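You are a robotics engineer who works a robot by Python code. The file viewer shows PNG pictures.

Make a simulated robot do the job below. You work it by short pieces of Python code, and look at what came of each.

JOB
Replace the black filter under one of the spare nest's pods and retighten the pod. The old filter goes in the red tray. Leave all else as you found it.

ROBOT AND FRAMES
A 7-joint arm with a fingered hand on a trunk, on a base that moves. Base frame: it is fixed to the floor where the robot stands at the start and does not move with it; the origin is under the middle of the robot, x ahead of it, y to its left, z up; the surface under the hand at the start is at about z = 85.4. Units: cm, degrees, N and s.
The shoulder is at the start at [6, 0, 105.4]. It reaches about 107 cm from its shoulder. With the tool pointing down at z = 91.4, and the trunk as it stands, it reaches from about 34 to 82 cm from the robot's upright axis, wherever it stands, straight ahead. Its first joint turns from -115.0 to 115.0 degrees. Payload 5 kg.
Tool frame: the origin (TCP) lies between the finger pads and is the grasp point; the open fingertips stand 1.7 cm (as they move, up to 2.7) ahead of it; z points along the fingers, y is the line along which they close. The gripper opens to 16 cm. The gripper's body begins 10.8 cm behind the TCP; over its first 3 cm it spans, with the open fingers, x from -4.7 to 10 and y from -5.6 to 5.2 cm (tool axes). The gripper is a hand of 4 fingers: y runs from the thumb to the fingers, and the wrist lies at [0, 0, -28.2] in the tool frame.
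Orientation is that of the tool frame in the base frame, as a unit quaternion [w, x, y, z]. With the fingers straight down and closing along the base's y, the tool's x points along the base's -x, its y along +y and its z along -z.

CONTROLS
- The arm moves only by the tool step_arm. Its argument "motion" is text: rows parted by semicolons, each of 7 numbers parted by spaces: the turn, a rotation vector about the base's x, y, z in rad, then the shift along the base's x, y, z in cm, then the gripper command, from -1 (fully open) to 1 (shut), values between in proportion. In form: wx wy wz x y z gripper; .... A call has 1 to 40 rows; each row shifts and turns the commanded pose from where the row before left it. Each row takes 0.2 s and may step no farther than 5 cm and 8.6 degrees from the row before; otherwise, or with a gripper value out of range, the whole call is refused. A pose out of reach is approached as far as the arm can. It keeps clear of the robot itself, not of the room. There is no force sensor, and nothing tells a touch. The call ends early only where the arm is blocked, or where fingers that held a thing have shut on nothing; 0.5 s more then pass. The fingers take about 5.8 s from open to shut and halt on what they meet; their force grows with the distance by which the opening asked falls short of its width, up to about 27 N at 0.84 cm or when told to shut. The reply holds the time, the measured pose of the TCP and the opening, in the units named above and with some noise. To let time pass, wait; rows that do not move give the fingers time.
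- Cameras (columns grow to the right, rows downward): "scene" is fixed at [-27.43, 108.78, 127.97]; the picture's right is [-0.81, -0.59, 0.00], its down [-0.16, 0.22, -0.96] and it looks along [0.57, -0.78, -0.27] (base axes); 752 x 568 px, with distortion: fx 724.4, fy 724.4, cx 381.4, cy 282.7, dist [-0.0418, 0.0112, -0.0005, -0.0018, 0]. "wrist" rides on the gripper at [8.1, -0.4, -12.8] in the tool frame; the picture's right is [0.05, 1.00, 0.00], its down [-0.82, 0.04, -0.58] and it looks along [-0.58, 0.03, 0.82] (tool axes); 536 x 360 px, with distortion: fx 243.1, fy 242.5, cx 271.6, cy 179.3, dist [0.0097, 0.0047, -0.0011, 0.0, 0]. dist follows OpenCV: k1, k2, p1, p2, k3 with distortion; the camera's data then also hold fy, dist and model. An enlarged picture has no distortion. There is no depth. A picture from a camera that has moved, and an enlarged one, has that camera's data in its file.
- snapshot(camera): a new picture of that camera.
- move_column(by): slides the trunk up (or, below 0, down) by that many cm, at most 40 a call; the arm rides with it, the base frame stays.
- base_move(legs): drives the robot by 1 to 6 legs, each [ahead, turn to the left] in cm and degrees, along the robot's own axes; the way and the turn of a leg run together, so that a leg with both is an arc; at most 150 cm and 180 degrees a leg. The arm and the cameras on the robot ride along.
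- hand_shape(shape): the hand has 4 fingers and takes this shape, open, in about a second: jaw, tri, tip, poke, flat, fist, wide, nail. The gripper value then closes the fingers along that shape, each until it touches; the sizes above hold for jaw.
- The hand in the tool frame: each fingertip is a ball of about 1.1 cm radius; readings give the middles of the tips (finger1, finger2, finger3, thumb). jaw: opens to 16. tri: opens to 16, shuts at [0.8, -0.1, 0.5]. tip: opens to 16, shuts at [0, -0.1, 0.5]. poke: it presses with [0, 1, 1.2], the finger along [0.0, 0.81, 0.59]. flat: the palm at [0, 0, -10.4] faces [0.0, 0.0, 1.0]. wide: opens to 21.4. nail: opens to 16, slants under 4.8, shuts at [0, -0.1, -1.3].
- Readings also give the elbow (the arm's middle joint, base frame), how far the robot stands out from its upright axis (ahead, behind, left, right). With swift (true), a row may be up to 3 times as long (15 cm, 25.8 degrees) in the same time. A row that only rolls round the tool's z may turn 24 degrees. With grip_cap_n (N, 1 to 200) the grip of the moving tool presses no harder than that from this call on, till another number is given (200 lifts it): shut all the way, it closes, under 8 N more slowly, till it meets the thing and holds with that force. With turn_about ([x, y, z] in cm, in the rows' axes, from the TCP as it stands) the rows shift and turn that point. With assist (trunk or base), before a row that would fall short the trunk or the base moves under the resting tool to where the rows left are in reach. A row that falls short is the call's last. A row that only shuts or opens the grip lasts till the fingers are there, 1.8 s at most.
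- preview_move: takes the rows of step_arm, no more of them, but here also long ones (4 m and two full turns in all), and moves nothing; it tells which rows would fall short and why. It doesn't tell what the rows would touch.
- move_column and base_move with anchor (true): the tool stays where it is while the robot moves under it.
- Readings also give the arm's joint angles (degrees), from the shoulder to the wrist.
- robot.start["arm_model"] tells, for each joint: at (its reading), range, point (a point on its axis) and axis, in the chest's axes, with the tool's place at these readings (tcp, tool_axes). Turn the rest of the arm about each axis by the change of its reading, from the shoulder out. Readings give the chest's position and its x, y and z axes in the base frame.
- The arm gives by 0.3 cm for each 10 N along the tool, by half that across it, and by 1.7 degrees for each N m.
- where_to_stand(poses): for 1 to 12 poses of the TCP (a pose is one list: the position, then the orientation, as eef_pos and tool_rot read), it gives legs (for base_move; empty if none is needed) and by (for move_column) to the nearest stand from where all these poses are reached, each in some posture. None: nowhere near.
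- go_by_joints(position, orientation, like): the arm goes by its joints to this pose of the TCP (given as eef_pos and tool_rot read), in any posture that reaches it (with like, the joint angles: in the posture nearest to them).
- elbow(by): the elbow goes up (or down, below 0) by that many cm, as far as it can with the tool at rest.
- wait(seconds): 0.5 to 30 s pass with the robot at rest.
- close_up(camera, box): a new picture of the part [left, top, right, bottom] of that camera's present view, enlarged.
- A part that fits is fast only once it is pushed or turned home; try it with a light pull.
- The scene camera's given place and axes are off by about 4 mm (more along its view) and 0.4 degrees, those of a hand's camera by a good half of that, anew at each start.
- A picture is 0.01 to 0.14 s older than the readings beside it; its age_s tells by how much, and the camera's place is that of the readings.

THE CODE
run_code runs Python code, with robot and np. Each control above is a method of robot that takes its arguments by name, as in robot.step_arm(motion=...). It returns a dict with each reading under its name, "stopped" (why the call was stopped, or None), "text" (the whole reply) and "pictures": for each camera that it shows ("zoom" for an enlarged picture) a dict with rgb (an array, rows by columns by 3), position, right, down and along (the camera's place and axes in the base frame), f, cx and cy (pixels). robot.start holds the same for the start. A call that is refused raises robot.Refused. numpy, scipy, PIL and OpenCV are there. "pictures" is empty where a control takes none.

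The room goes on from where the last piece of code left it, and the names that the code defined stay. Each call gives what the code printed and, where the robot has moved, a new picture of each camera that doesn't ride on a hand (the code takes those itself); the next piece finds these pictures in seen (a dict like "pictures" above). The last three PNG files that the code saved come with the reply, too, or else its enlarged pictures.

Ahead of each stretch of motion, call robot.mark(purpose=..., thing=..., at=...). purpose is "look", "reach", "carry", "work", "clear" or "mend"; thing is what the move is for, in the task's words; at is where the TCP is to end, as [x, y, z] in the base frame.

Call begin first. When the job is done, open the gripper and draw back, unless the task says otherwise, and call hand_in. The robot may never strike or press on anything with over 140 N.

Request:
begin()

```text
The code runs in /workdir/runs/start0.
time: 0.0
eef_pos: [47.84, -26.47, 111.17]
tool_rot: [0.0, 0.0, 1.0, 0.0]
grip_width: 15.99
shape: jaw
fingertips: [[3.0, 9.02, 0.61], [-0.01, 9.02, 0.64], [-3.02, 9.01, 0.74], [0.02, -9.23, 0.44]]
joint angles: [40.3, 9.1, 9.1, 91.9, -30.0, 94.7, -149.5]
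elbow: [14.11, -6.04, 142.82]
trunk travel left (down, up): [-66.3, 32.7]
robot x, y, heading: [0.1, -0.28, 0.1]
stands out: [54.3, 30.2, 34.5, 37.2]
chest position: [-0.12, -0.06, 105.45]
chest axes: [[1.0, 0.0, 0.0], [0.0, 1.0, 0.0], [0.0, 0.0, 1.0]]
at 0 s; pictures: scene
```

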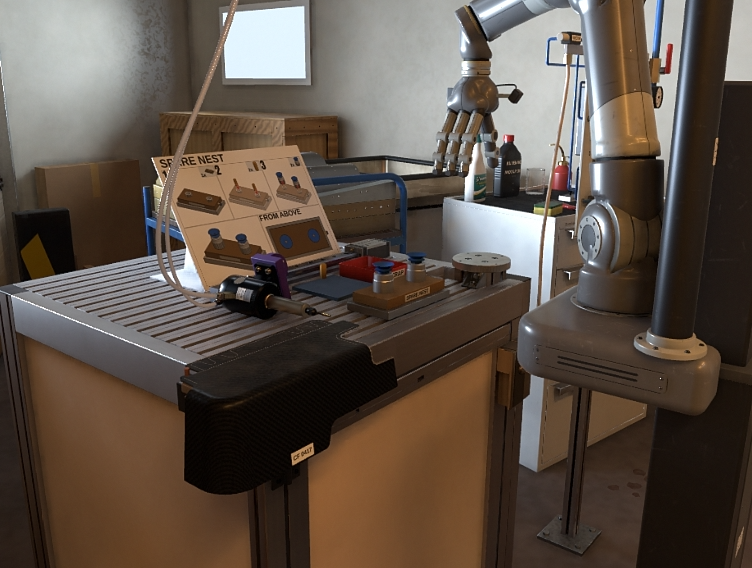

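```python
from PIL import Image
import json
def sv(p,name,scale=1):
    im=Image.fromarray(p['rgb'])
    if scale!=1: im=im.resize((int(im.width*scale),int(im.height*scale)),Image.LANCZOS)
    im.save(name)
print({k:v for k,v in robot.start.items() if k not in('pictures',)})
z1=robot.close_up(camera='scene',box=[140,135,350,295]); sv(z1['pictures']['zoom'],'z1.png')
z2=robot.close_up(camera='scene',box=[290,220,460,330]); sv(z2['pictures']['zoom'],'z2.png')
w=robot.snapshot(camera='wrist'); sv(w['pictures']['wrist'],'w.png',2)
print(z2['text'], {k:v for k,v in z2['pictures']['zoom'].items() if k!='rgb'},z2['pictures']['zoom']['rgb'].shape)
print({k:v for k,v in w['pictures']['wrist'].items() if k!='rgb'})
```

```text
{'stopped': None, 'text': 'time: 0.0\neef_pos: [47.84, -26.47, 111.17]\ntool_rot: [0.0, 0.0, 1.0, 0.0]\ngrip_width: 15.99\nshape: jaw\nfingertips: [[3.0, 9.02, 0.61], [-0.01, 9.02, 0.64], [-3.02, 9.01, 0.74], [0.02, -9.23, 0.44]]\njoint angles: [40.3, 9.1, 9.1, 91.9, -30.0, 94.7, -149.5]\nelbow: [14.11, -6.04, 142.82]\ntrunk travel left (down, up): [-66.3, 32.7]\nrobot x, y, heading: [0.1, -0.28, 0.1]\nstands out: [54.3, 30.2, 34.5, 37.2]\nchest position: [-0.12, -0.06, 105.45]\nchest axes: [[1.0, 0.0, 0.0], [0.0, 1.0, 0.0], [0.0, 0.0, 1.0]]', 'time': 0.0, 'eef_pos': [47.84, -26.47, 111.17], 'tool_rot': [0.0, 0.0, 1.0, 0.0], 'grip_width': 15.99, 'shape': 'jaw', 'fingertips': [[3.0, 9.02, 0.61], [-0.01, 9.02, 0.64], [-3.02, 9.01, 0.74], [0.02, -9.23, 0.44]], 'joint angles': [40.3, 9.1, 9.1, 91.9, -30.0, 94.7, -149.5], 'elbow': [14.11, -6.04, 142.82], 'trunk travel left (down, up)': [-66.3, 32.7], 'robot x, y, heading': [0.1, -0.28, 0.1], 'stands out': [54.3, 30.2, 34.5, 37.2], 'chest position': [-0.12, -0.06, 105.45], 'chest axes': [[1.0, 0.0, 0.0], [0.0, 1.0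, 0.0], [0.0, 0.0, 1.0]], 'arm_model': {'at': [40.35, 9.14, 9.12, 91.89, -29.95, 94.65, -149.54], 'range': [[-112.0, 112.0], [-18.0, 155.0], [-147.0, 147.0], [2.0, 147.0], [-164.0, 164.0], [-164.0, 164.0], [-172.0, 172.0]], 'point': [[6.0, 0.0, -9.99], [6.0, 0.0, 0.01], [7.4, -1.19, 11.47], [14.02, -5.99, 37.58], [25.19, -12.84, 39.08], [47.68, -26.38, 34.03], [47.68, -26.38, 27.03]], 'axis': [[0.0, 0.0, -1.0], [0.6474, 0.7621, 0.0], [0.121, -0.1028, 0.9873], [0.52, 0.8538, 0.0252], [0.8411, -0.5067, -0.1892], [0.7465, 0.4389, -0.5001], [0.0001, -0.0001, -1.0]], 'slides': [False, False, False, False, False, False, False], 'tcp': [47.68, -26.39, 5.85], 'tool_axes': [[-1.0, 0.0, -0.0001], [0.0, 1.0, -0.0001], [0.0001, -0.0001, -1.0]]}}
4.42 times; it has an f, cx and cy of its own {'position': array([-27.43, 108.78, 127.97]), 'right': array([-0.8064, -0.5914,  0.    ]), 'down': array([-0.1602,  0.2184, -0.9626]), 'along': array([ 0.5693, -0.7763, -0.2708]), 'f': 3201.2, 'cx': 403.9, 'cy': 317.4, 'age_s': 0.106} (567, 752, 3)
{'position': array([ 39.45, -26.85, 124.04]), 'right': array([-0.0511,  0.9987,  0.0014]), 'down': array([0.8154, 0.0409, 0.5776]), 'along': array([ 0.5767,  0.0306, -0.8164]), 'f': 243.1, 'cx': 271.6, 'cy': 179.3, 'fy': 242.5, 'dist': array([ 0.0097,  0.0047, -0.0011,  0.    ,  0.    ]), 'model': 'radial', 'age_s': 0.03}
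at 0 s; pictures: z1.png, z2.png, w.png
```

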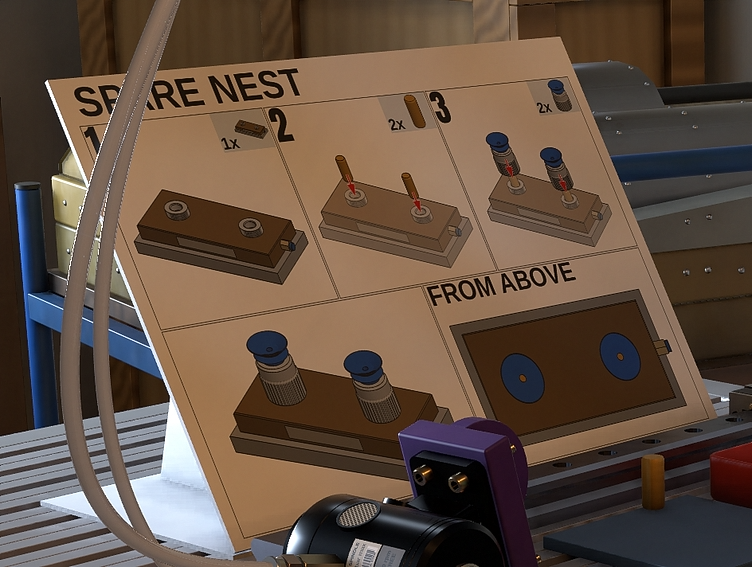

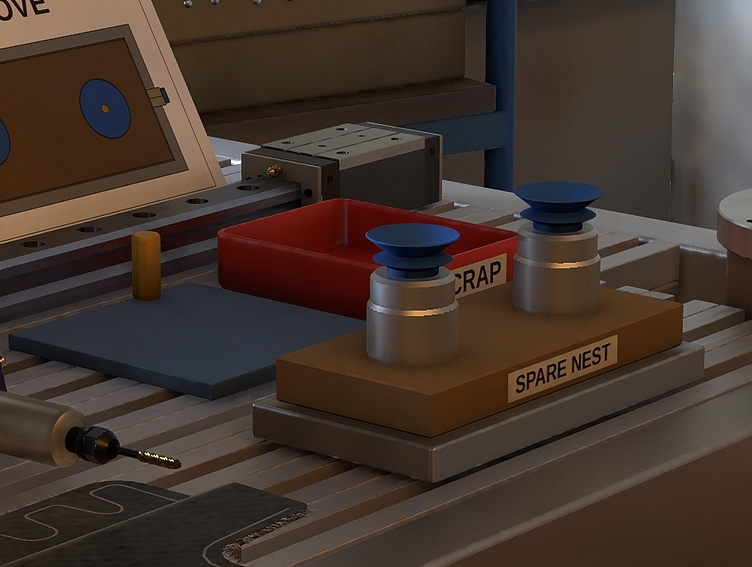

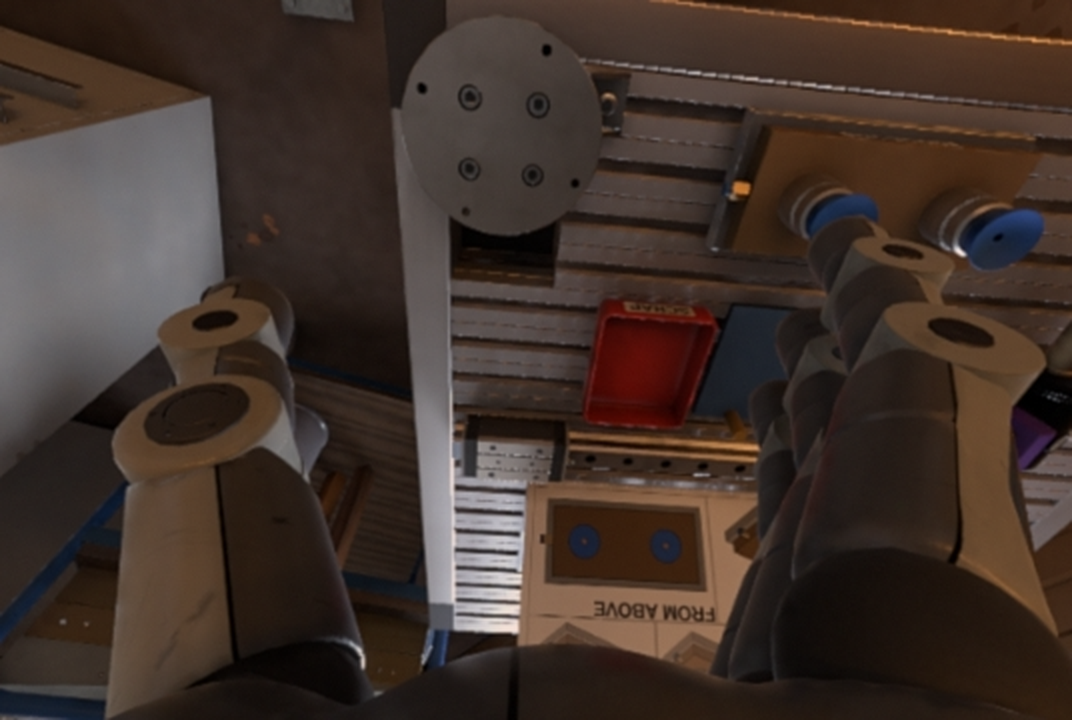

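```python
def zoom(cam,box,name):
    z=robot.close_up(camera=cam,box=box); p=z['pictures']['zoom']; sv(p,name); return p
za=zoom('scene',[205,145,325,225],'z1.png')
zb=zoom('scene',[345,240,455,322],'z2.png')
zc=zoom('scene',[195,205,335,290],'z3.png')
W0=w['pictures']['wrist']
S0=robot.start['pictures']['scene']
print({k:v for k,v in S0.items() if k!='rgb'})
```

```text
{'position': array([-27.43, 108.78, 127.97]), 'right': array([-0.8064, -0.5914,  0.    ]), 'down': array([-0.1602,  0.2184, -0.9626]), 'along': array([ 0.5693, -0.7763, -0.2708]), 'f': 724.4, 'cx': 381.4, 'cy': 282.7, 'fy': 724.4, 'dist': array([-0.0418,  0.0112, -0.0005, -0.0018,  0.    ]), 'model': 'radial', 'age_s': 0.106}
at 0 s; pictures: z1.png, z2.png, z3.png
```

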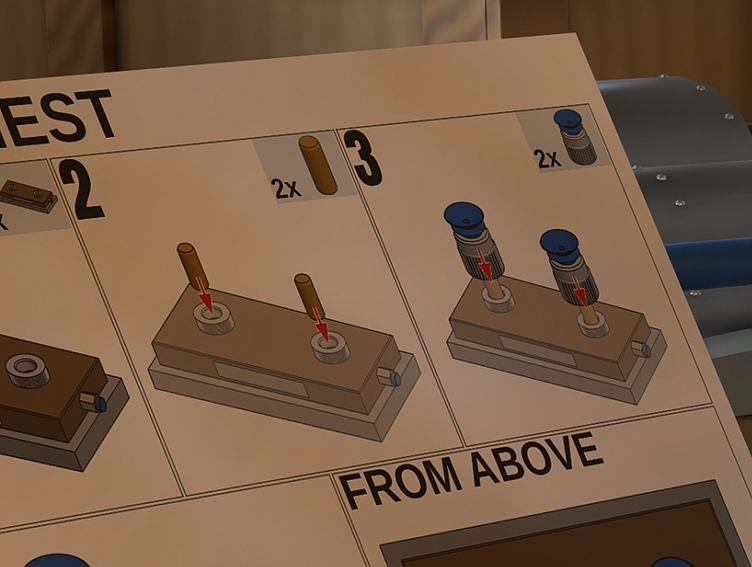

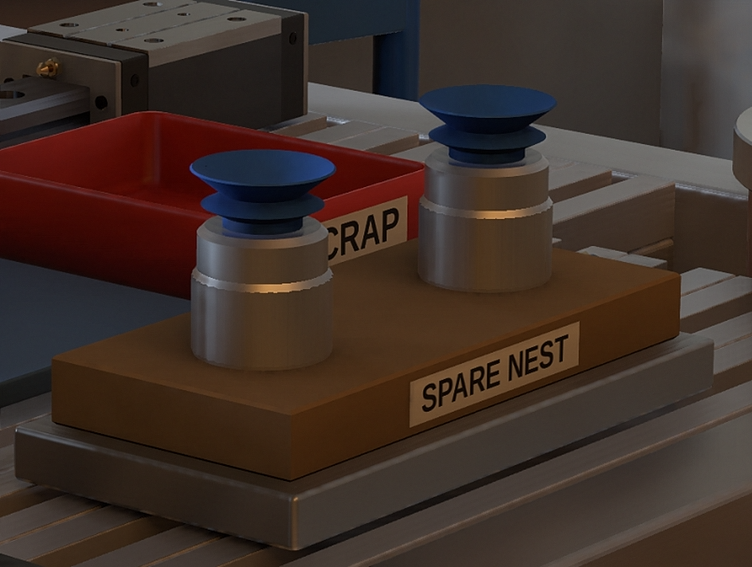

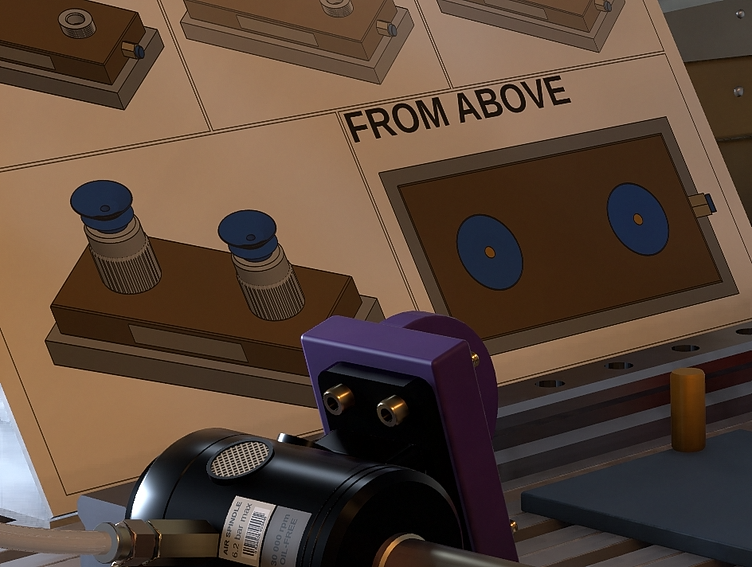

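```python
import cv2
from scipy.spatial.transform import Rotation as Rot
from scipy.optimize import least_squares
np.set_printoptions(precision=2,suppress=True,linewidth=150)
def Kd(p):
    K=np.array([[p['f'],0,p['cx']],[0,p.get('fy',p['f']),p['cy']],[0,0,1.]]); d=np.array(p.get('dist',np.zeros(5)),float); return K,d
def Rc(p): return np.array([p['right'],p['down'],p['along']],float)
def ray(p,u,v):
    K,d=Kd(p); x=cv2.undistortPoints(np.array([[[u,v]]],float),K,d)[0,0]
    r=Rc(p).T@np.array([x[0],x[1],1]); return np.array(p['position'],float),r/np.linalg.norm(r)
def onz(p,u,v,z):
    o,r=ray(p,u,v); return o+r*(z-o[2])/r[2]
def proj(p,X):
    X=np.atleast_2d(np.array(X,float)); K,d=Kd(p); c=(X-np.array(p['position']))@Rc(p).T
    return cv2.projectPoints(c,np.zeros(3),np.zeros(3),K,d)[0][:,0,:]
def tri(*obs):
    A=np.zeros((3,3));b=np.zeros(3);rs=[]
    for p,u,v in obs:
        o,r=ray(p,u,v);M=np.eye(3)-np.outer(r,r);A+=M;b+=M@o;rs.append((o,M))
    X=np.linalg.solve(A,b); return X,[round(float(np.linalg.norm(M@(X-o))),2) for o,M in rs]
wa=zoom('wrist',[346,40,536,170],'z1.png')
wb=zoom('wrist',[280,130,430,240],'z2.png')
print(wa['rgb'].shape, wb['rgb'].shape)
sv(wa,'z1.png',2);sv(wb,'z2.png',2)
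zd=zoom('scene',[280,235,400,315],'z3.png')
```

```text
(357, 536, 3) (357, 536, 3)
at 0 s; pictures: z1.png, z2.png, z3.png
```

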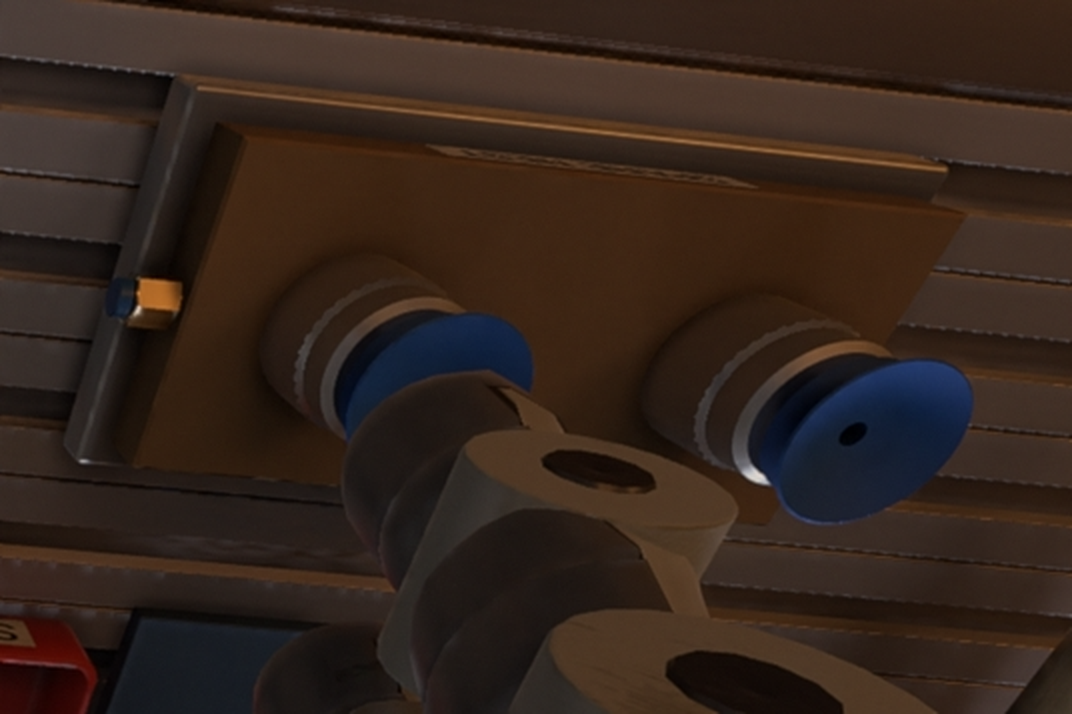

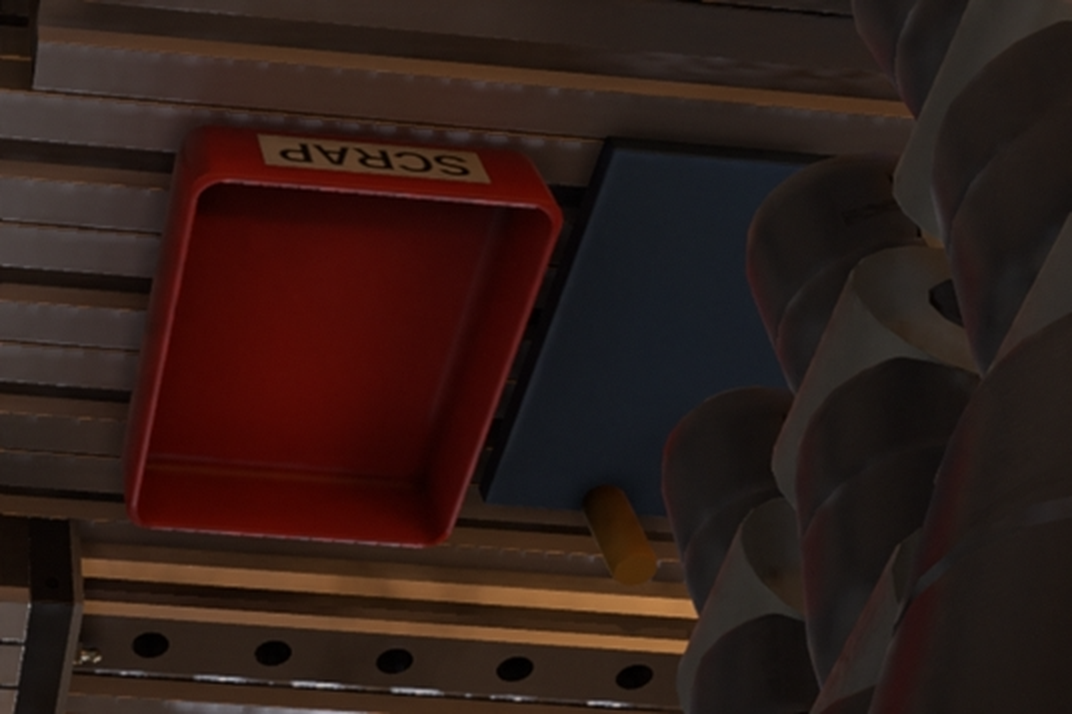

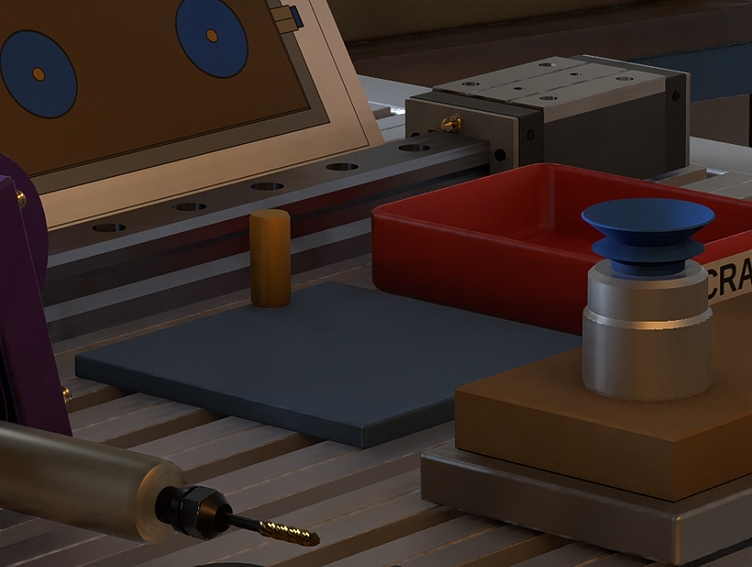

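```python
h=lambda x:(x-0.5)/2
print('podL cup',tri((zb,262,166),(wa,h(874),h(441))))
print('podR cup',tri((zb,488,100),(wa,h(440),h(398))))
print('nest near-left top',tri((zb,292,415),(wa,h(966),h(212))))
print('nest near-right top',tri((zb,680,273),(wa,h(244),h(134))))
print('nest far-left top',tri((zb,52,355),(wa,h(768),h(524))))
print('filter top',tri((zd,269.5,214),(wb,h(634),h(566))))
print('filter bot',tri((zd,270.5,302),(wb,h(604),h(503))))
print('mat far right',tri((zd,332,281),(wb,h(486),h(502))))
for z in (86,86.4):
    print('mat',[onz(zd,u,v,z) for u,v in [(75,353),(332,281),(364,428)]],onz(wb,h(612),h(147),z),onz(wb,h(486),h(502),z))
print('tray',tri((zd,372,210),(wb,h(445),h(544))),tri((zd,550,163),(wb,h(132),h(523))))
print([onz(wb,h(u),h(v),89) for u,v in [(195,185),(560,207),(445,544),(132,523)]])
```

```text
podL cup (array([49.77,  2.75, 94.67]), [0.11, 0.11])
podR cup (array([49.28, -7.65, 94.61]), [0.09, 0.09])
nest near-left top (array([45.77,  6.87, 89.31]), [0.1, 0.1])
nest near-right top (array([ 44.96, -11.48,  89.28]), [0.11, 0.11])
nest far-left top (array([54.15,  6.52, 89.4 ]), [0.13, 0.13])
filter top (array([72.12, -5.83, 89.51]), [0.13, 0.13])
filter bot (array([72.2 , -5.78, 86.45]), [0.04, 0.04])
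mat far right (array([72.49, -9.47, 86.33]), [0.07, 0.07])
mat [array([74.42,  1.73, 86.  ]), array([ 73.44, -10.52,  86.  ]), array([61.08,  2.67, 86.  ])] [59.65 -8.9  86.  ] [72.69 -9.37 86.  ]
mat [array([73.45,  2.75, 86.4 ]), array([72.48, -9.38, 86.4 ]), array([60.23,  3.68, 86.4 ])] [59.44 -9.09 86.4 ] [72.34 -9.55 86.4 ]
tray (array([ 72.24, -11.39,  88.58]), [0.03, 0.03]) (array([ 71.79, -21.1 ,  88.53]), [0.05, 0.05])
[array([ 59.69, -20.71,  89.  ]), array([ 59.87, -11.17,  89.  ]), array([ 71.81, -11.6 ,  89.  ]), array([ 71.43, -21.16,  89.  ])]
at 0 s; pictures: none, as the robot has not moved
```

```python
R0=Rot.from_quat([0,1,0,0])
def Ryaw(a): return Rot.from_euler('z',a,degrees=True)*R0
def q2R(q): return Rot.from_quat([q[1],q[2],q[3],q[0]])
def gv(w): return float(np.clip(1-w/8,-1,1))
class C: pass
C.p=np.array([47.75,-26.43,111.25]);C.yaw=0.;C.w=16.;C.last=robot.start
LOG=[]
def show(r):
    C.last=r; LOG.append({k:v for k,v in r.items() if k not in('pictures','text')})
    R=q2R(r['tool_rot']); D=(R*R0.inv()).as_euler('zyx',degrees=True)
    print('t',r['time'],'pos',r['eef_pos'],'yaw/tilt',D,'w',r['grip_width'],'stop',r['stopped'],'| cmd',C.p,round(C.yaw,1),C.w)
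    print('  j',r['joint angles'],'tips',r['fingertips'],'chest',r['chest position'])
def path(wps,v=3.0,wmax=8.0,nmin=1,ease=True):
    """wps: list of (pos,yaw,width[,n]); straight pieces, rows within limits"""
    rows=[];p=C.p.copy();y=C.yaw;w=C.w
    for wp in wps:
        P,Y,W=wp[:3]; P=p.copy() if P is None else np.array(P,float); Y=y if Y is None else Y; W=w if W is None else W
        n=wp[3] if len(wp)>3 else max(nmin,int(np.ceil(max(np.linalg.norm(P-p)/v,abs(Y-y)/wmax))))
        for i in range(n):
            rows.append([0,0,np.radians(Y-y)/n,*((P-p)/n),gv(w+(W-w)*(i+1)/n)])
        p,y,w=P,Y,W
    return rows,(p,y,w)
def txt(rows): return '; '.join(' '.join('%.5f'%x for x in r) for r in rows)
def go(wps,v=3.0,wmax=8.0,**kw):
    rows,end=path(wps,v,wmax)
    assert len(rows)<=40,len(rows)
    r=robot.step_arm(motion=txt(rows),**kw); C.p,C.yaw,C.w=end; show(r); return r
def pv(wps,v=3.0,wmax=8.0):
    rows,end=path(wps,v,wmax); print(robot.preview_move(motion=txt(rows))['text'])
pv([([49.7,-15.0,104],-90,9),([49.8,-4.6,103],-90,8)])
pv([([49.7,-15.0,104],-90,9),([49.8,-4.6,103],-90,8),([49.8,2.75,91],-270,7,18)])
robot.mark(purpose='look',thing="the filters, through the holes in the spare nest's pods",at=[49.7,-15.0,104])
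r=robot.hand_shape(shape='tri'); show(r)
r=go([([49.7,-15.0,104],-90,10)])
print(r['pictures'].keys())
W1=robot.snapshot(camera='wrist')['pictures']['wrist']; r1=r; sv(W1,'w.png',2)
print(proj(W1,[49.28,-7.65,94]))
u,v=proj(W1,[49.28,-7.65,94])[0]
w1z=zoom('wrist',[int(u-45),0,int(u+45),60],'z1.png'); sv(w1z,'z1.png',2)
```

```text
every row is in reach
fingertips at the last pose, as now bent (base frame): [[58.7, -1.6, 102.4], [58.7, -4.6, 102.4], [58.7, -7.6, 102.4], [40.5, -4.6, 102.7]]
every row is in reach
fingertips at the last pose, as now bent (base frame): [[40.7, -0.2, 90.3], [40.7, 2.8, 90.3], [40.7, 5.8, 90.3], [58.9, 2.8, 90.6]]
t 0.9 pos [47.84, -26.47, 111.16] yaw/tilt [ 0.  0. -0.] w 15.99 stop None | cmd [ 47.75 -26.43 111.25] 0.0 16.0
  j [40.3, 9.1, 9.1, 91.9, -29.9, 94.7, -149.6] tips [[3.0, 9.02, 0.61], [-0.01, 9.02, 0.64], [-3.01, 12.17, -1.28], [-0.02, -9.28, 0.43]] chest [-0.12, -0.06, 105.45]
t 3.8 pos [49.51, -14.97, 104.02] yaw/tilt [-90.     0.16  -0.16] w 10.33 stop None | cmd [ 49.7 -15.  104. ] -90 10
  j [26.2, 6.4, 7.9, 105.9, -24.1, 80.4, -40.8] tips [[2.99, 6.15, 0.61], [-0.03, 6.03, 0.56], [-3.0, 12.26, -1.14], [0.03, -6.49, 0.36]] chest [-0.12, -0.07, 105.45]
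dict_keys([])
[[275.28  17.26]]
at 4 s; pictures: scene, w.png, z1.png
```

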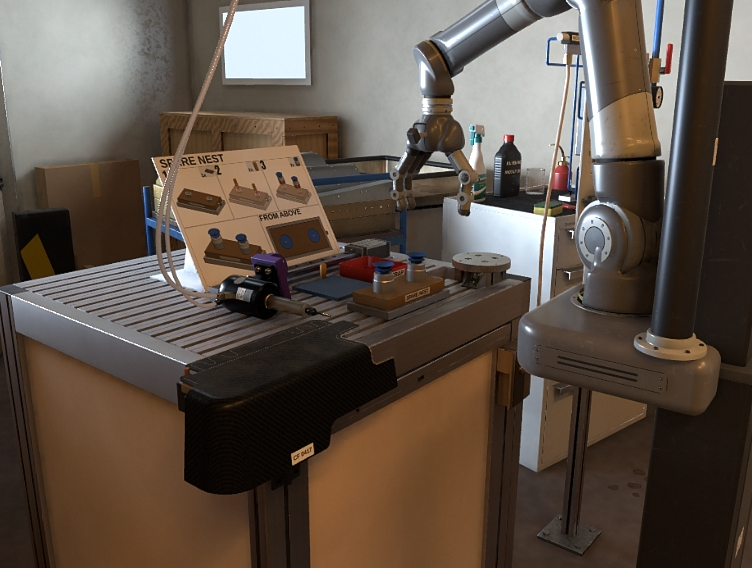

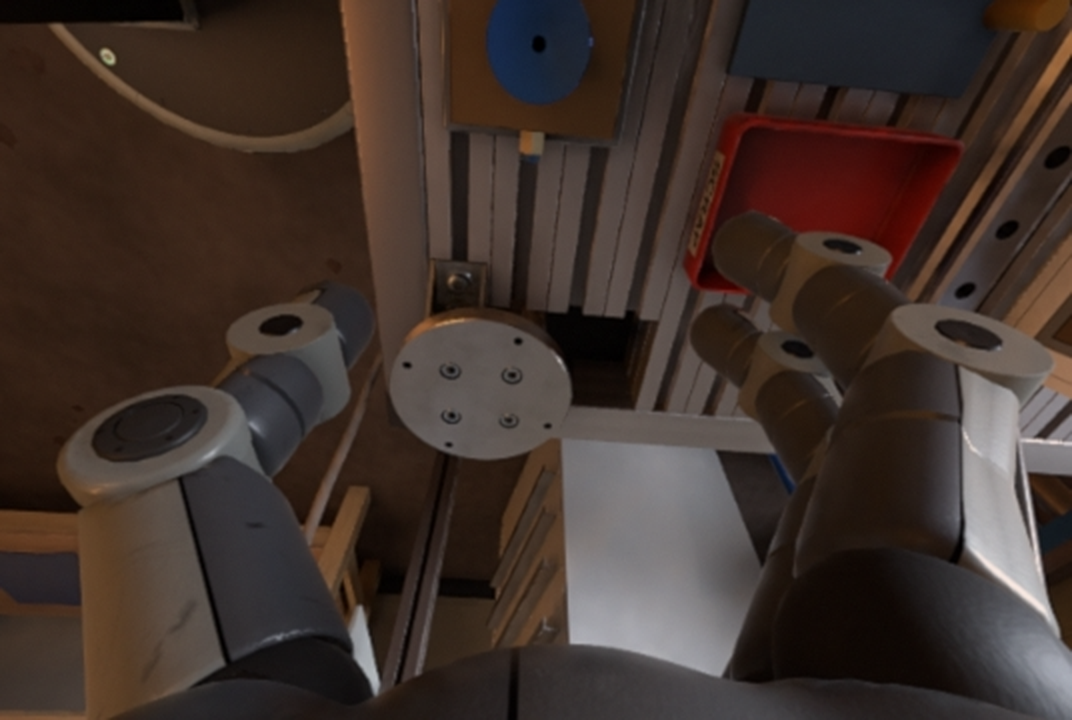

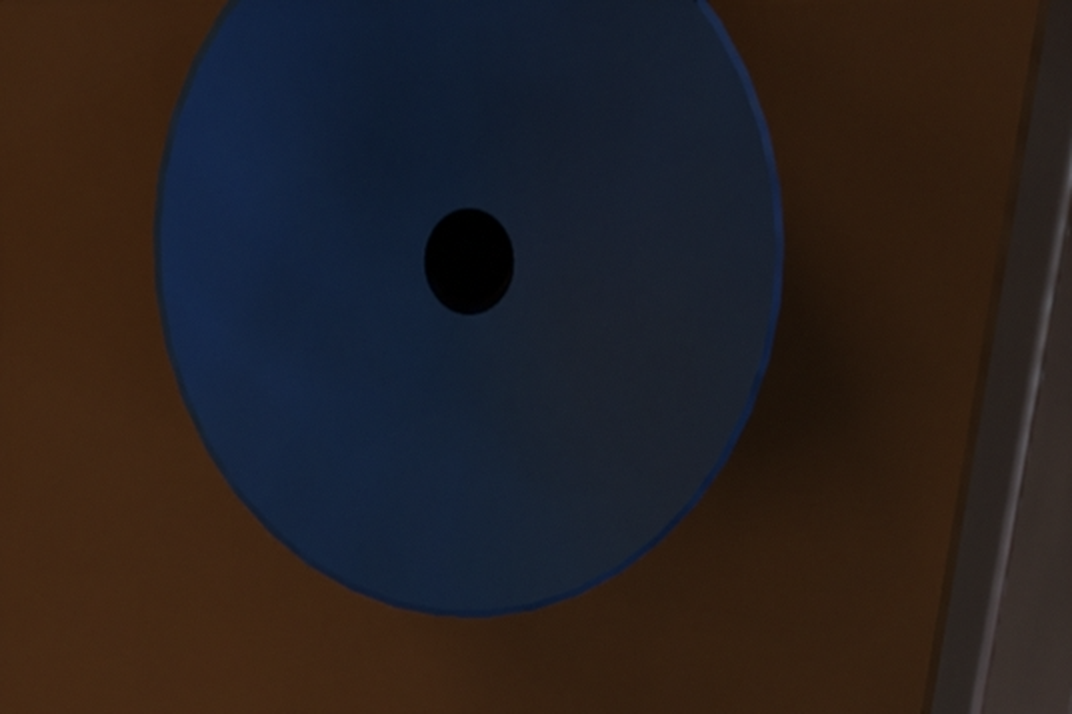

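```python
print(w1z['rgb'][115:145,222:248].reshape(-1,3).mean(0))
robot.mark(purpose='look',thing="the filter under the other pod",at=[49.9,-5.0,104])
r=go([([49.9,-5.0,104],-90,7.5)])
W2=robot.snapshot(camera='wrist')['pictures']['wrist']; r2=r; sv(W2,'w.png',2)
u,v=proj(W2,[49.5,2.5,94])[0];print(u,v)
w2z=zoom('wrist',[int(u-45),0,int(u+45),60],'z1.png'); sv(w2z,'z1.png',2)
def gam(a,g=0.45,k=1): return (np.clip(a/255.*k,0,1)**g*255).astype(np.uint8)
Image.fromarray(np.hstack([gam(w1z['rgb'],.5,3),gam(w2z['rgb'],.5,3)])).save('z2.png')
```

```text
[0.26 0.26 0.39]
t 5.1 pos [49.64, -5.11, 104.14] yaw/tilt [-89.84   0.24  -0.24] w 7.78 stop None | cmd [ 49.9  -5.  104. ] -90 7.5
  j [18.8, 3.4, 13.0, 109.4, -23.8, 79.7, -28.3] tips [[2.96, 4.92, 0.59], [0.08, 4.9, 0.6], [-2.99, 12.5, -1.44], [-0.06, -5.17, 0.32]] chest [-0.11, -0.08, 105.45]
277.5895157875184 14.954390297274898
at 5 s; pictures: scene, w.png, z1.png, z2.png
```

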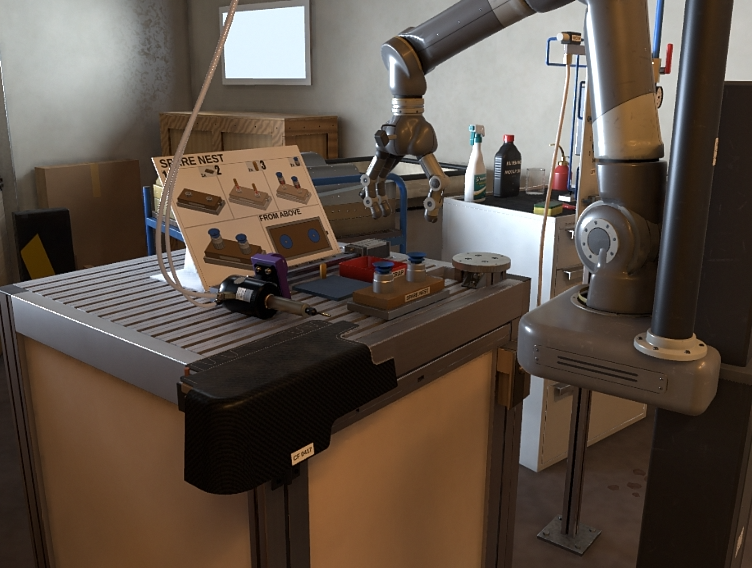

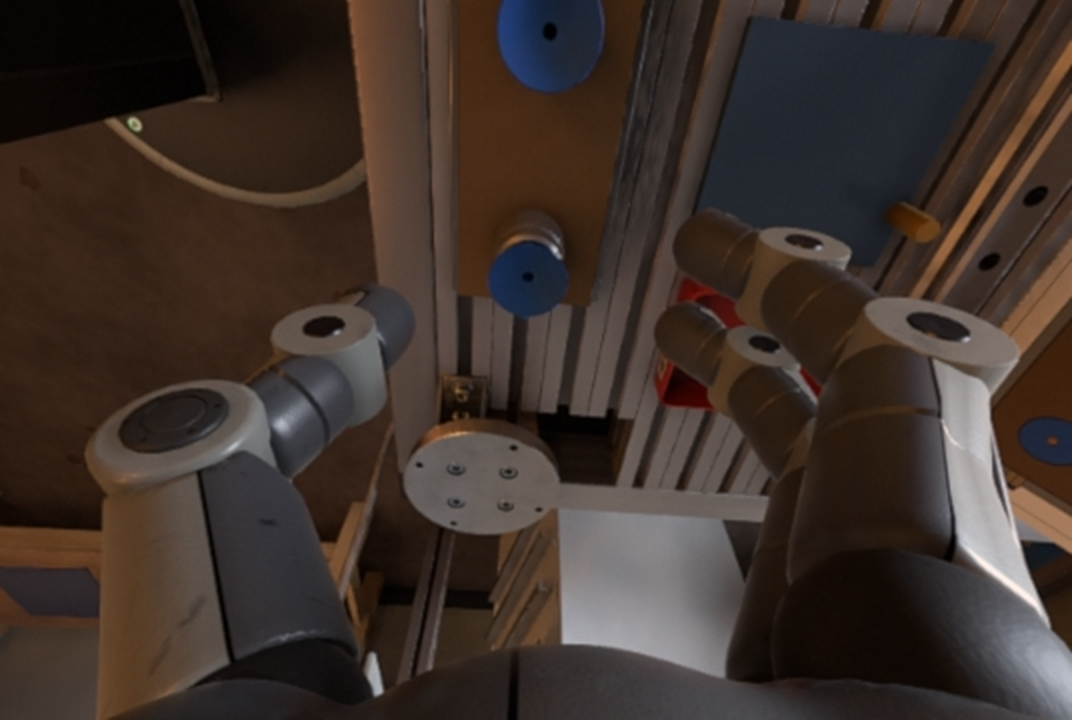

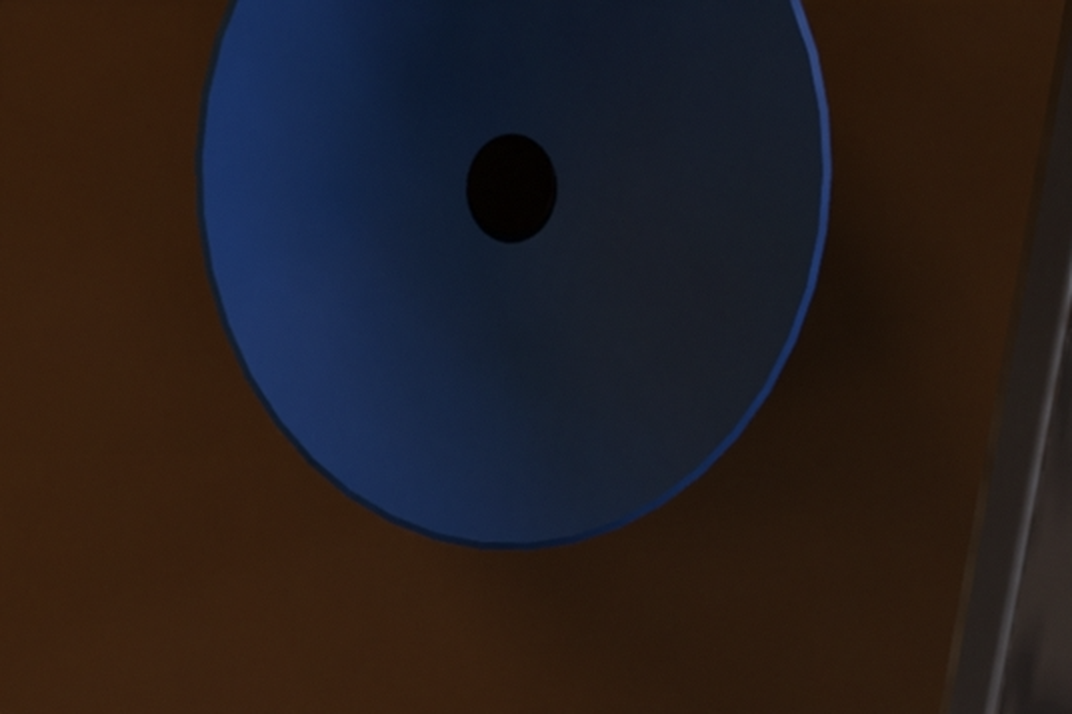

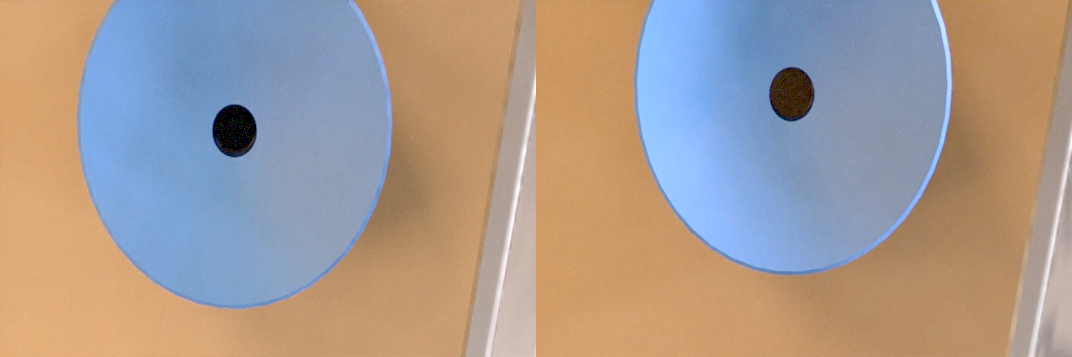

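```python
for i in range(4):
    s=robot.snapshot(camera='wrist'); p=s['pictures']['wrist']; print(list(s.keys())[:8],p['position'],np.round(p['along'],4).tolist())
print(r2['text'])
u,v=proj(W2,[49.28,-7.65,92.5])[0]
w2r=zoom('wrist',[int(u-54),int(v-36),int(u+54),int(v+36)],'z1.png'); sv(w2r,'z1.png',2)
u,v=proj(W2,[72.1,-5.8,88])[0]
w2f=zoom('wrist',[int(u-45),int(v-30),int(u+45),int(v+30)],'z2.png'); sv(w2f,'z2.png',2)
s2h=zoom('scene',[335,120,475,230],'z3.png')
```

```text
['stopped', 'text', 'taken', 'pictures'] [ 49.08   3.13 116.92] [0.0285, -0.5808, -0.8136]
['stopped', 'text', 'taken', 'pictures'] [ 49.08   3.13 116.92] [0.0285, -0.5808, -0.8136]
['stopped', 'text', 'taken', 'pictures'] [ 49.08   3.13 116.92] [0.0285, -0.5808, -0.8136]
['stopped', 'text', 'taken', 'pictures'] [ 49.08   3.13 116.92] [0.0285, -0.5808, -0.8136]
time: 5.1
eef_pos: [49.64, -5.11, 104.14]
tool_rot: [0.0, 0.706, 0.708, -0.003]
grip_width: 7.78
shape: tri
fingertips: [[2.96, 4.92, 0.59], [0.08, 4.9, 0.6], [-2.99, 12.5, -1.44], [-0.06, -5.17, 0.32]]
joint angles: [18.8, 3.4, 13.0, 109.4, -23.8, 79.7, -28.3]
elbow: [12.05, -1.02, 143.69]
joints allow a turn about the tool's z of: [200.0, -140.0]
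trunk travel left (down, up): [-66.3, 32.7]
robot x, y, heading: [0.1, -0.28, 0.1]
stands out: [63.6, 30.2, 34.5, 34.5]
chest position: [-0.11, -0.08, 105.45]
chest axes: [[1.0, 0.0, -0.0001], [0.0, 1.0, 0.0002], [0.0001, -0.0002, 1.0]]
at 5 s; pictures: z1.png, z2.png, z3.png
```

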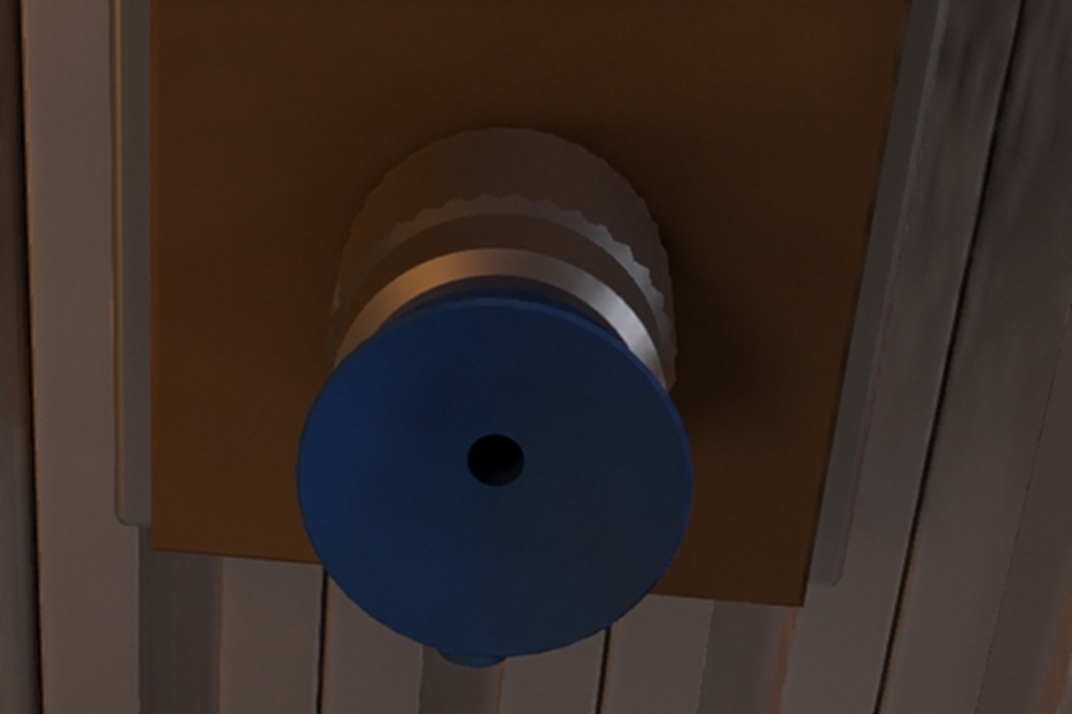

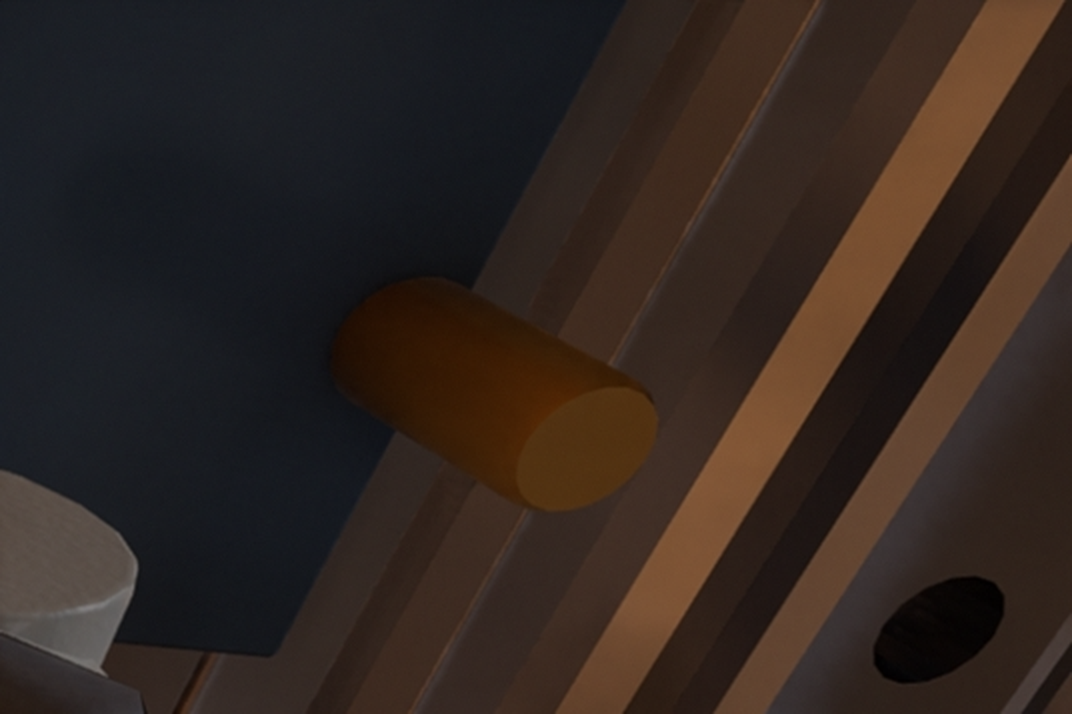

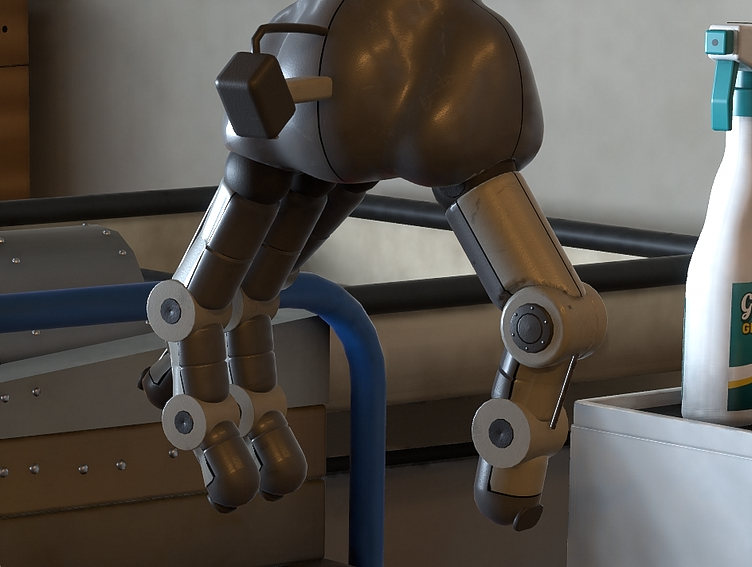

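```python
OBS=[] # (name,pic,u,v,viewid,sigma_px)
def ob(name,p,u,v,vid,s=1.0,two=False):
    if two: u,v=h(u),h(v)
    OBS.append((name,p,u,v,vid,s))
for n,p,u,v in [('cupL',zb,262,166),('cupR',zb,488,100),('nNL',zb,292,415),('nNR',zb,680,273),('nFL',zb,52,355),('ftop',zd,269.5,214),('matFR',zd,332,281),('matFL',zd,75,353),('matNL',zd,364,428)]: ob(n,p,u,v,'S',1.5)
for n,p,u,v in [('cupL',wa,874,441),('holeL',wa,852.5,434),('nNL',wa,966,212),('nNR',wa,244,134),('nFL',wa,768,524),('nFR',wa,134,466),('ftop',wb,634,566),('matFR',wb,486,502)]: ob(n,p,u,v,'W0',1,True)
ob('holeR',w1z,469.5,261.5,'W1',1,True)
for n,u,v in [('nNR',451,123),('nFR',611,139),('matFR',961,97)]: ob(n,W1,u,v,'W1',1,True)
for n,p,u,v in [('holeR',w2r,495.5,460),('cupR',w2r,495,478),('holeL',w2z,512,188),('nNR',w2r,152,549),('nFR',w2r,803,606),('ftop',w2f,586,449),('matFR',w2f,272,657),('matNL',W2,752,16),('matFL',W2,994,43)]: ob(n,p,u,v,'W2',1,True)
CAL={'S':np.zeros(6),'W':np.zeros(6)};VN={}
def cor(p,e,dn=None):
    R=Rc(p); U,_,Vt=np.linalg.svd(R);R=U@Vt
    q=dict(p); q['position']=np.array(p['position'])+R.T@e[:3]
    R2=Rot.from_rotvec(np.radians(e[3:])).as_matrix().T@R
    if dn is not None:
        q['position']=q['position']+dn[:3]; R2=R2@Rot.from_rotvec(np.radians(dn[3:])).as_matrix().T
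    q['right'],q['down'],q['along']=R2; return q
def cS(p): return cor(p,CAL['S'])
def cW(p,vid=None): return cor(p,CAL['W'],VN.get(vid))
EXTRA=[]
def BA(verbose=True,sp=0.04,sa=0.06):
    names=sorted({o[0] for o in OBS}); names=[n for n in names if len({o[4] for o in OBS if o[0]==n})>1]
    vids=sorted({o[4] for o in OBS if o[4]!='S'})
    X0=[tri(*[(o[1],o[2],o[3]) for o in OBS if o[0]==n])[0] for n in names]
    nv=len(vids)
    def un(x): return x[:6],x[6:12],dict(zip(vids,x[12:12+6*nv].reshape(-1,6))),dict(zip(names,x[12+6*nv:].reshape(-1,3)))
    def f(x):
        s,w,vn,P=un(x); r=[s/np.array([.3,.3,.5,.3,.3,.3]),w/np.array([.18,.18,.3,.18,.18,.18])]
        for v in vn.values(): r.append(v/np.array([sp]*3+[sa]*3))
        for n,p,u,v,vid,sg in OBS:
            if n in P:
                q=cor(p,s) if vid=='S' else cor(p,w,vn[vid]); r.append((proj(q,P[n])[0]-[u,v])/sg)
        for e in EXTRA: r.append(np.atleast_1d(e(s,w,vn,P)))
        return np.concatenate(r)
    sol=least_squares(f,np.r_[np.zeros(12+6*nv),np.ravel(X0)],loss='soft_l1',f_scale=2)
    s,w,vn,P=un(sol.x); CAL['S'],CAL['W']=s,w; VN.update(vn)
    sd=un(np.sqrt(np.diag(np.linalg.inv(sol.jac.T@sol.jac))))
    if verbose:
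        print('rms',np.sqrt(np.mean(sol.fun**2)),'max',np.abs(sol.fun).max(),'\nS',s,sd[0],'\nW',w,sd[1])
        for v in vn: print(v,vn[v])
        for n in P: print(n,P[n],sd[3][n])
    return P
P=BA()
def circ(c,r,n=72): a=np.linspace(0,2*np.pi,n); return np.array(c)+np.c_[r*np.cos(a),r*np.sin(a),0*a]
def over(p,curves,name,scale=2,g=0.6,k=1.3):
    im=cv2.resize(gam(p['rgb'],g,k),None,fx=scale,fy=scale,interpolation=cv2.INTER_CUBIC)
    for c in curves:
        uv=(proj(p,c)+.5)*scale-.5
        for x,y in uv:
            if abs(x)<1e4 and abs(y)<1e4: cv2.circle(im,(int(round(x*16)),int(round(y*16))),12,(0,255,0),-1,cv2.LINE_AA,4)
    if name: Image.fromarray(im).save(name)
    return im
def ball(p,c,r=1.1):
    d=np.array(c)-p['position'];d/=np.linalg.norm(d);a=np.cross(d,[0,0,1.]);a/=np.linalg.norm(a);b=np.cross(d,a);t=np.linspace(0,2*np.pi,40)[:,None]
    return c+r*(np.cos(t)*a+np.sin(t)*b)
def tips(r): return np.array(r['eef_pos'])+q2R(r['tool_rot']).apply(r['fingertips'])
q=cS(s2h); over(q,[ball(q,t) for t in tips(r2)],'z1.png',1.5)
q=cW(W2); over(q,[ball(q,t) for t in tips(r2)],'z2.png',2)
def pod(x,y,z): return [circ([x,y,z],1.95),circ([x,y,z+2.1],1.95),circ([x,y,z+3.3],1.8),circ([x,y,z+5.3],2.0)]
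over(cS(zb),pod(*P['cupR'][:2],P['nNR'][2])+pod(*P['cupL'][:2],P['nNR'][2]),'z3.png',1.5);
```

```text
rms 0.42306098698854994 max 1.5280489001119122 
S [ 0.11  0.09  0.21  0.14  0.13 -0.28] [0.27 0.27 0.47 0.13 0.1  0.2 ] 
W [ 0.13 -0.06 -0.27  0.04  0.04  0.02] [0.09 0.15 0.22 0.13 0.14 0.13]
W0 [-0.    0.    0.02  0.02 -0.02 -0.  ]
W1 [-0.01  0.    0.    0.   -0.   -0.  ]
W2 [ 0.01 -0.   -0.03  0.02  0.01  0.01]
cupL [49.42  2.7  95.01] [0.07 0.1  0.25]
cupR [48.96 -7.64 94.97] [0.06 0.08 0.26]
ftop [71.67 -5.84 89.9 ] [0.1  0.08 0.28]
holeL [49.44  2.68 94.41] [0.07 0.1  0.27]
holeR [48.96 -7.74 94.36] [0.06 0.09 0.28]
matFL [72.49  3.03 86.79] [0.14 0.12 0.29]
matFR [71.98 -9.49 86.74] [0.1  0.08 0.29]
matNL [59.68  3.64 86.71] [0.1  0.12 0.27]
nFL [53.77  6.46 89.75] [0.08 0.11 0.26]
nFR [ 52.93 -11.83  89.75] [0.06 0.07 0.27]
nNL [45.42  6.82 89.67] [0.08 0.12 0.25]
nNR [ 44.59 -11.48  89.71] [0.07 0.08 0.27]
at 5 s; pictures: z1.png, z2.png, z3.png
```

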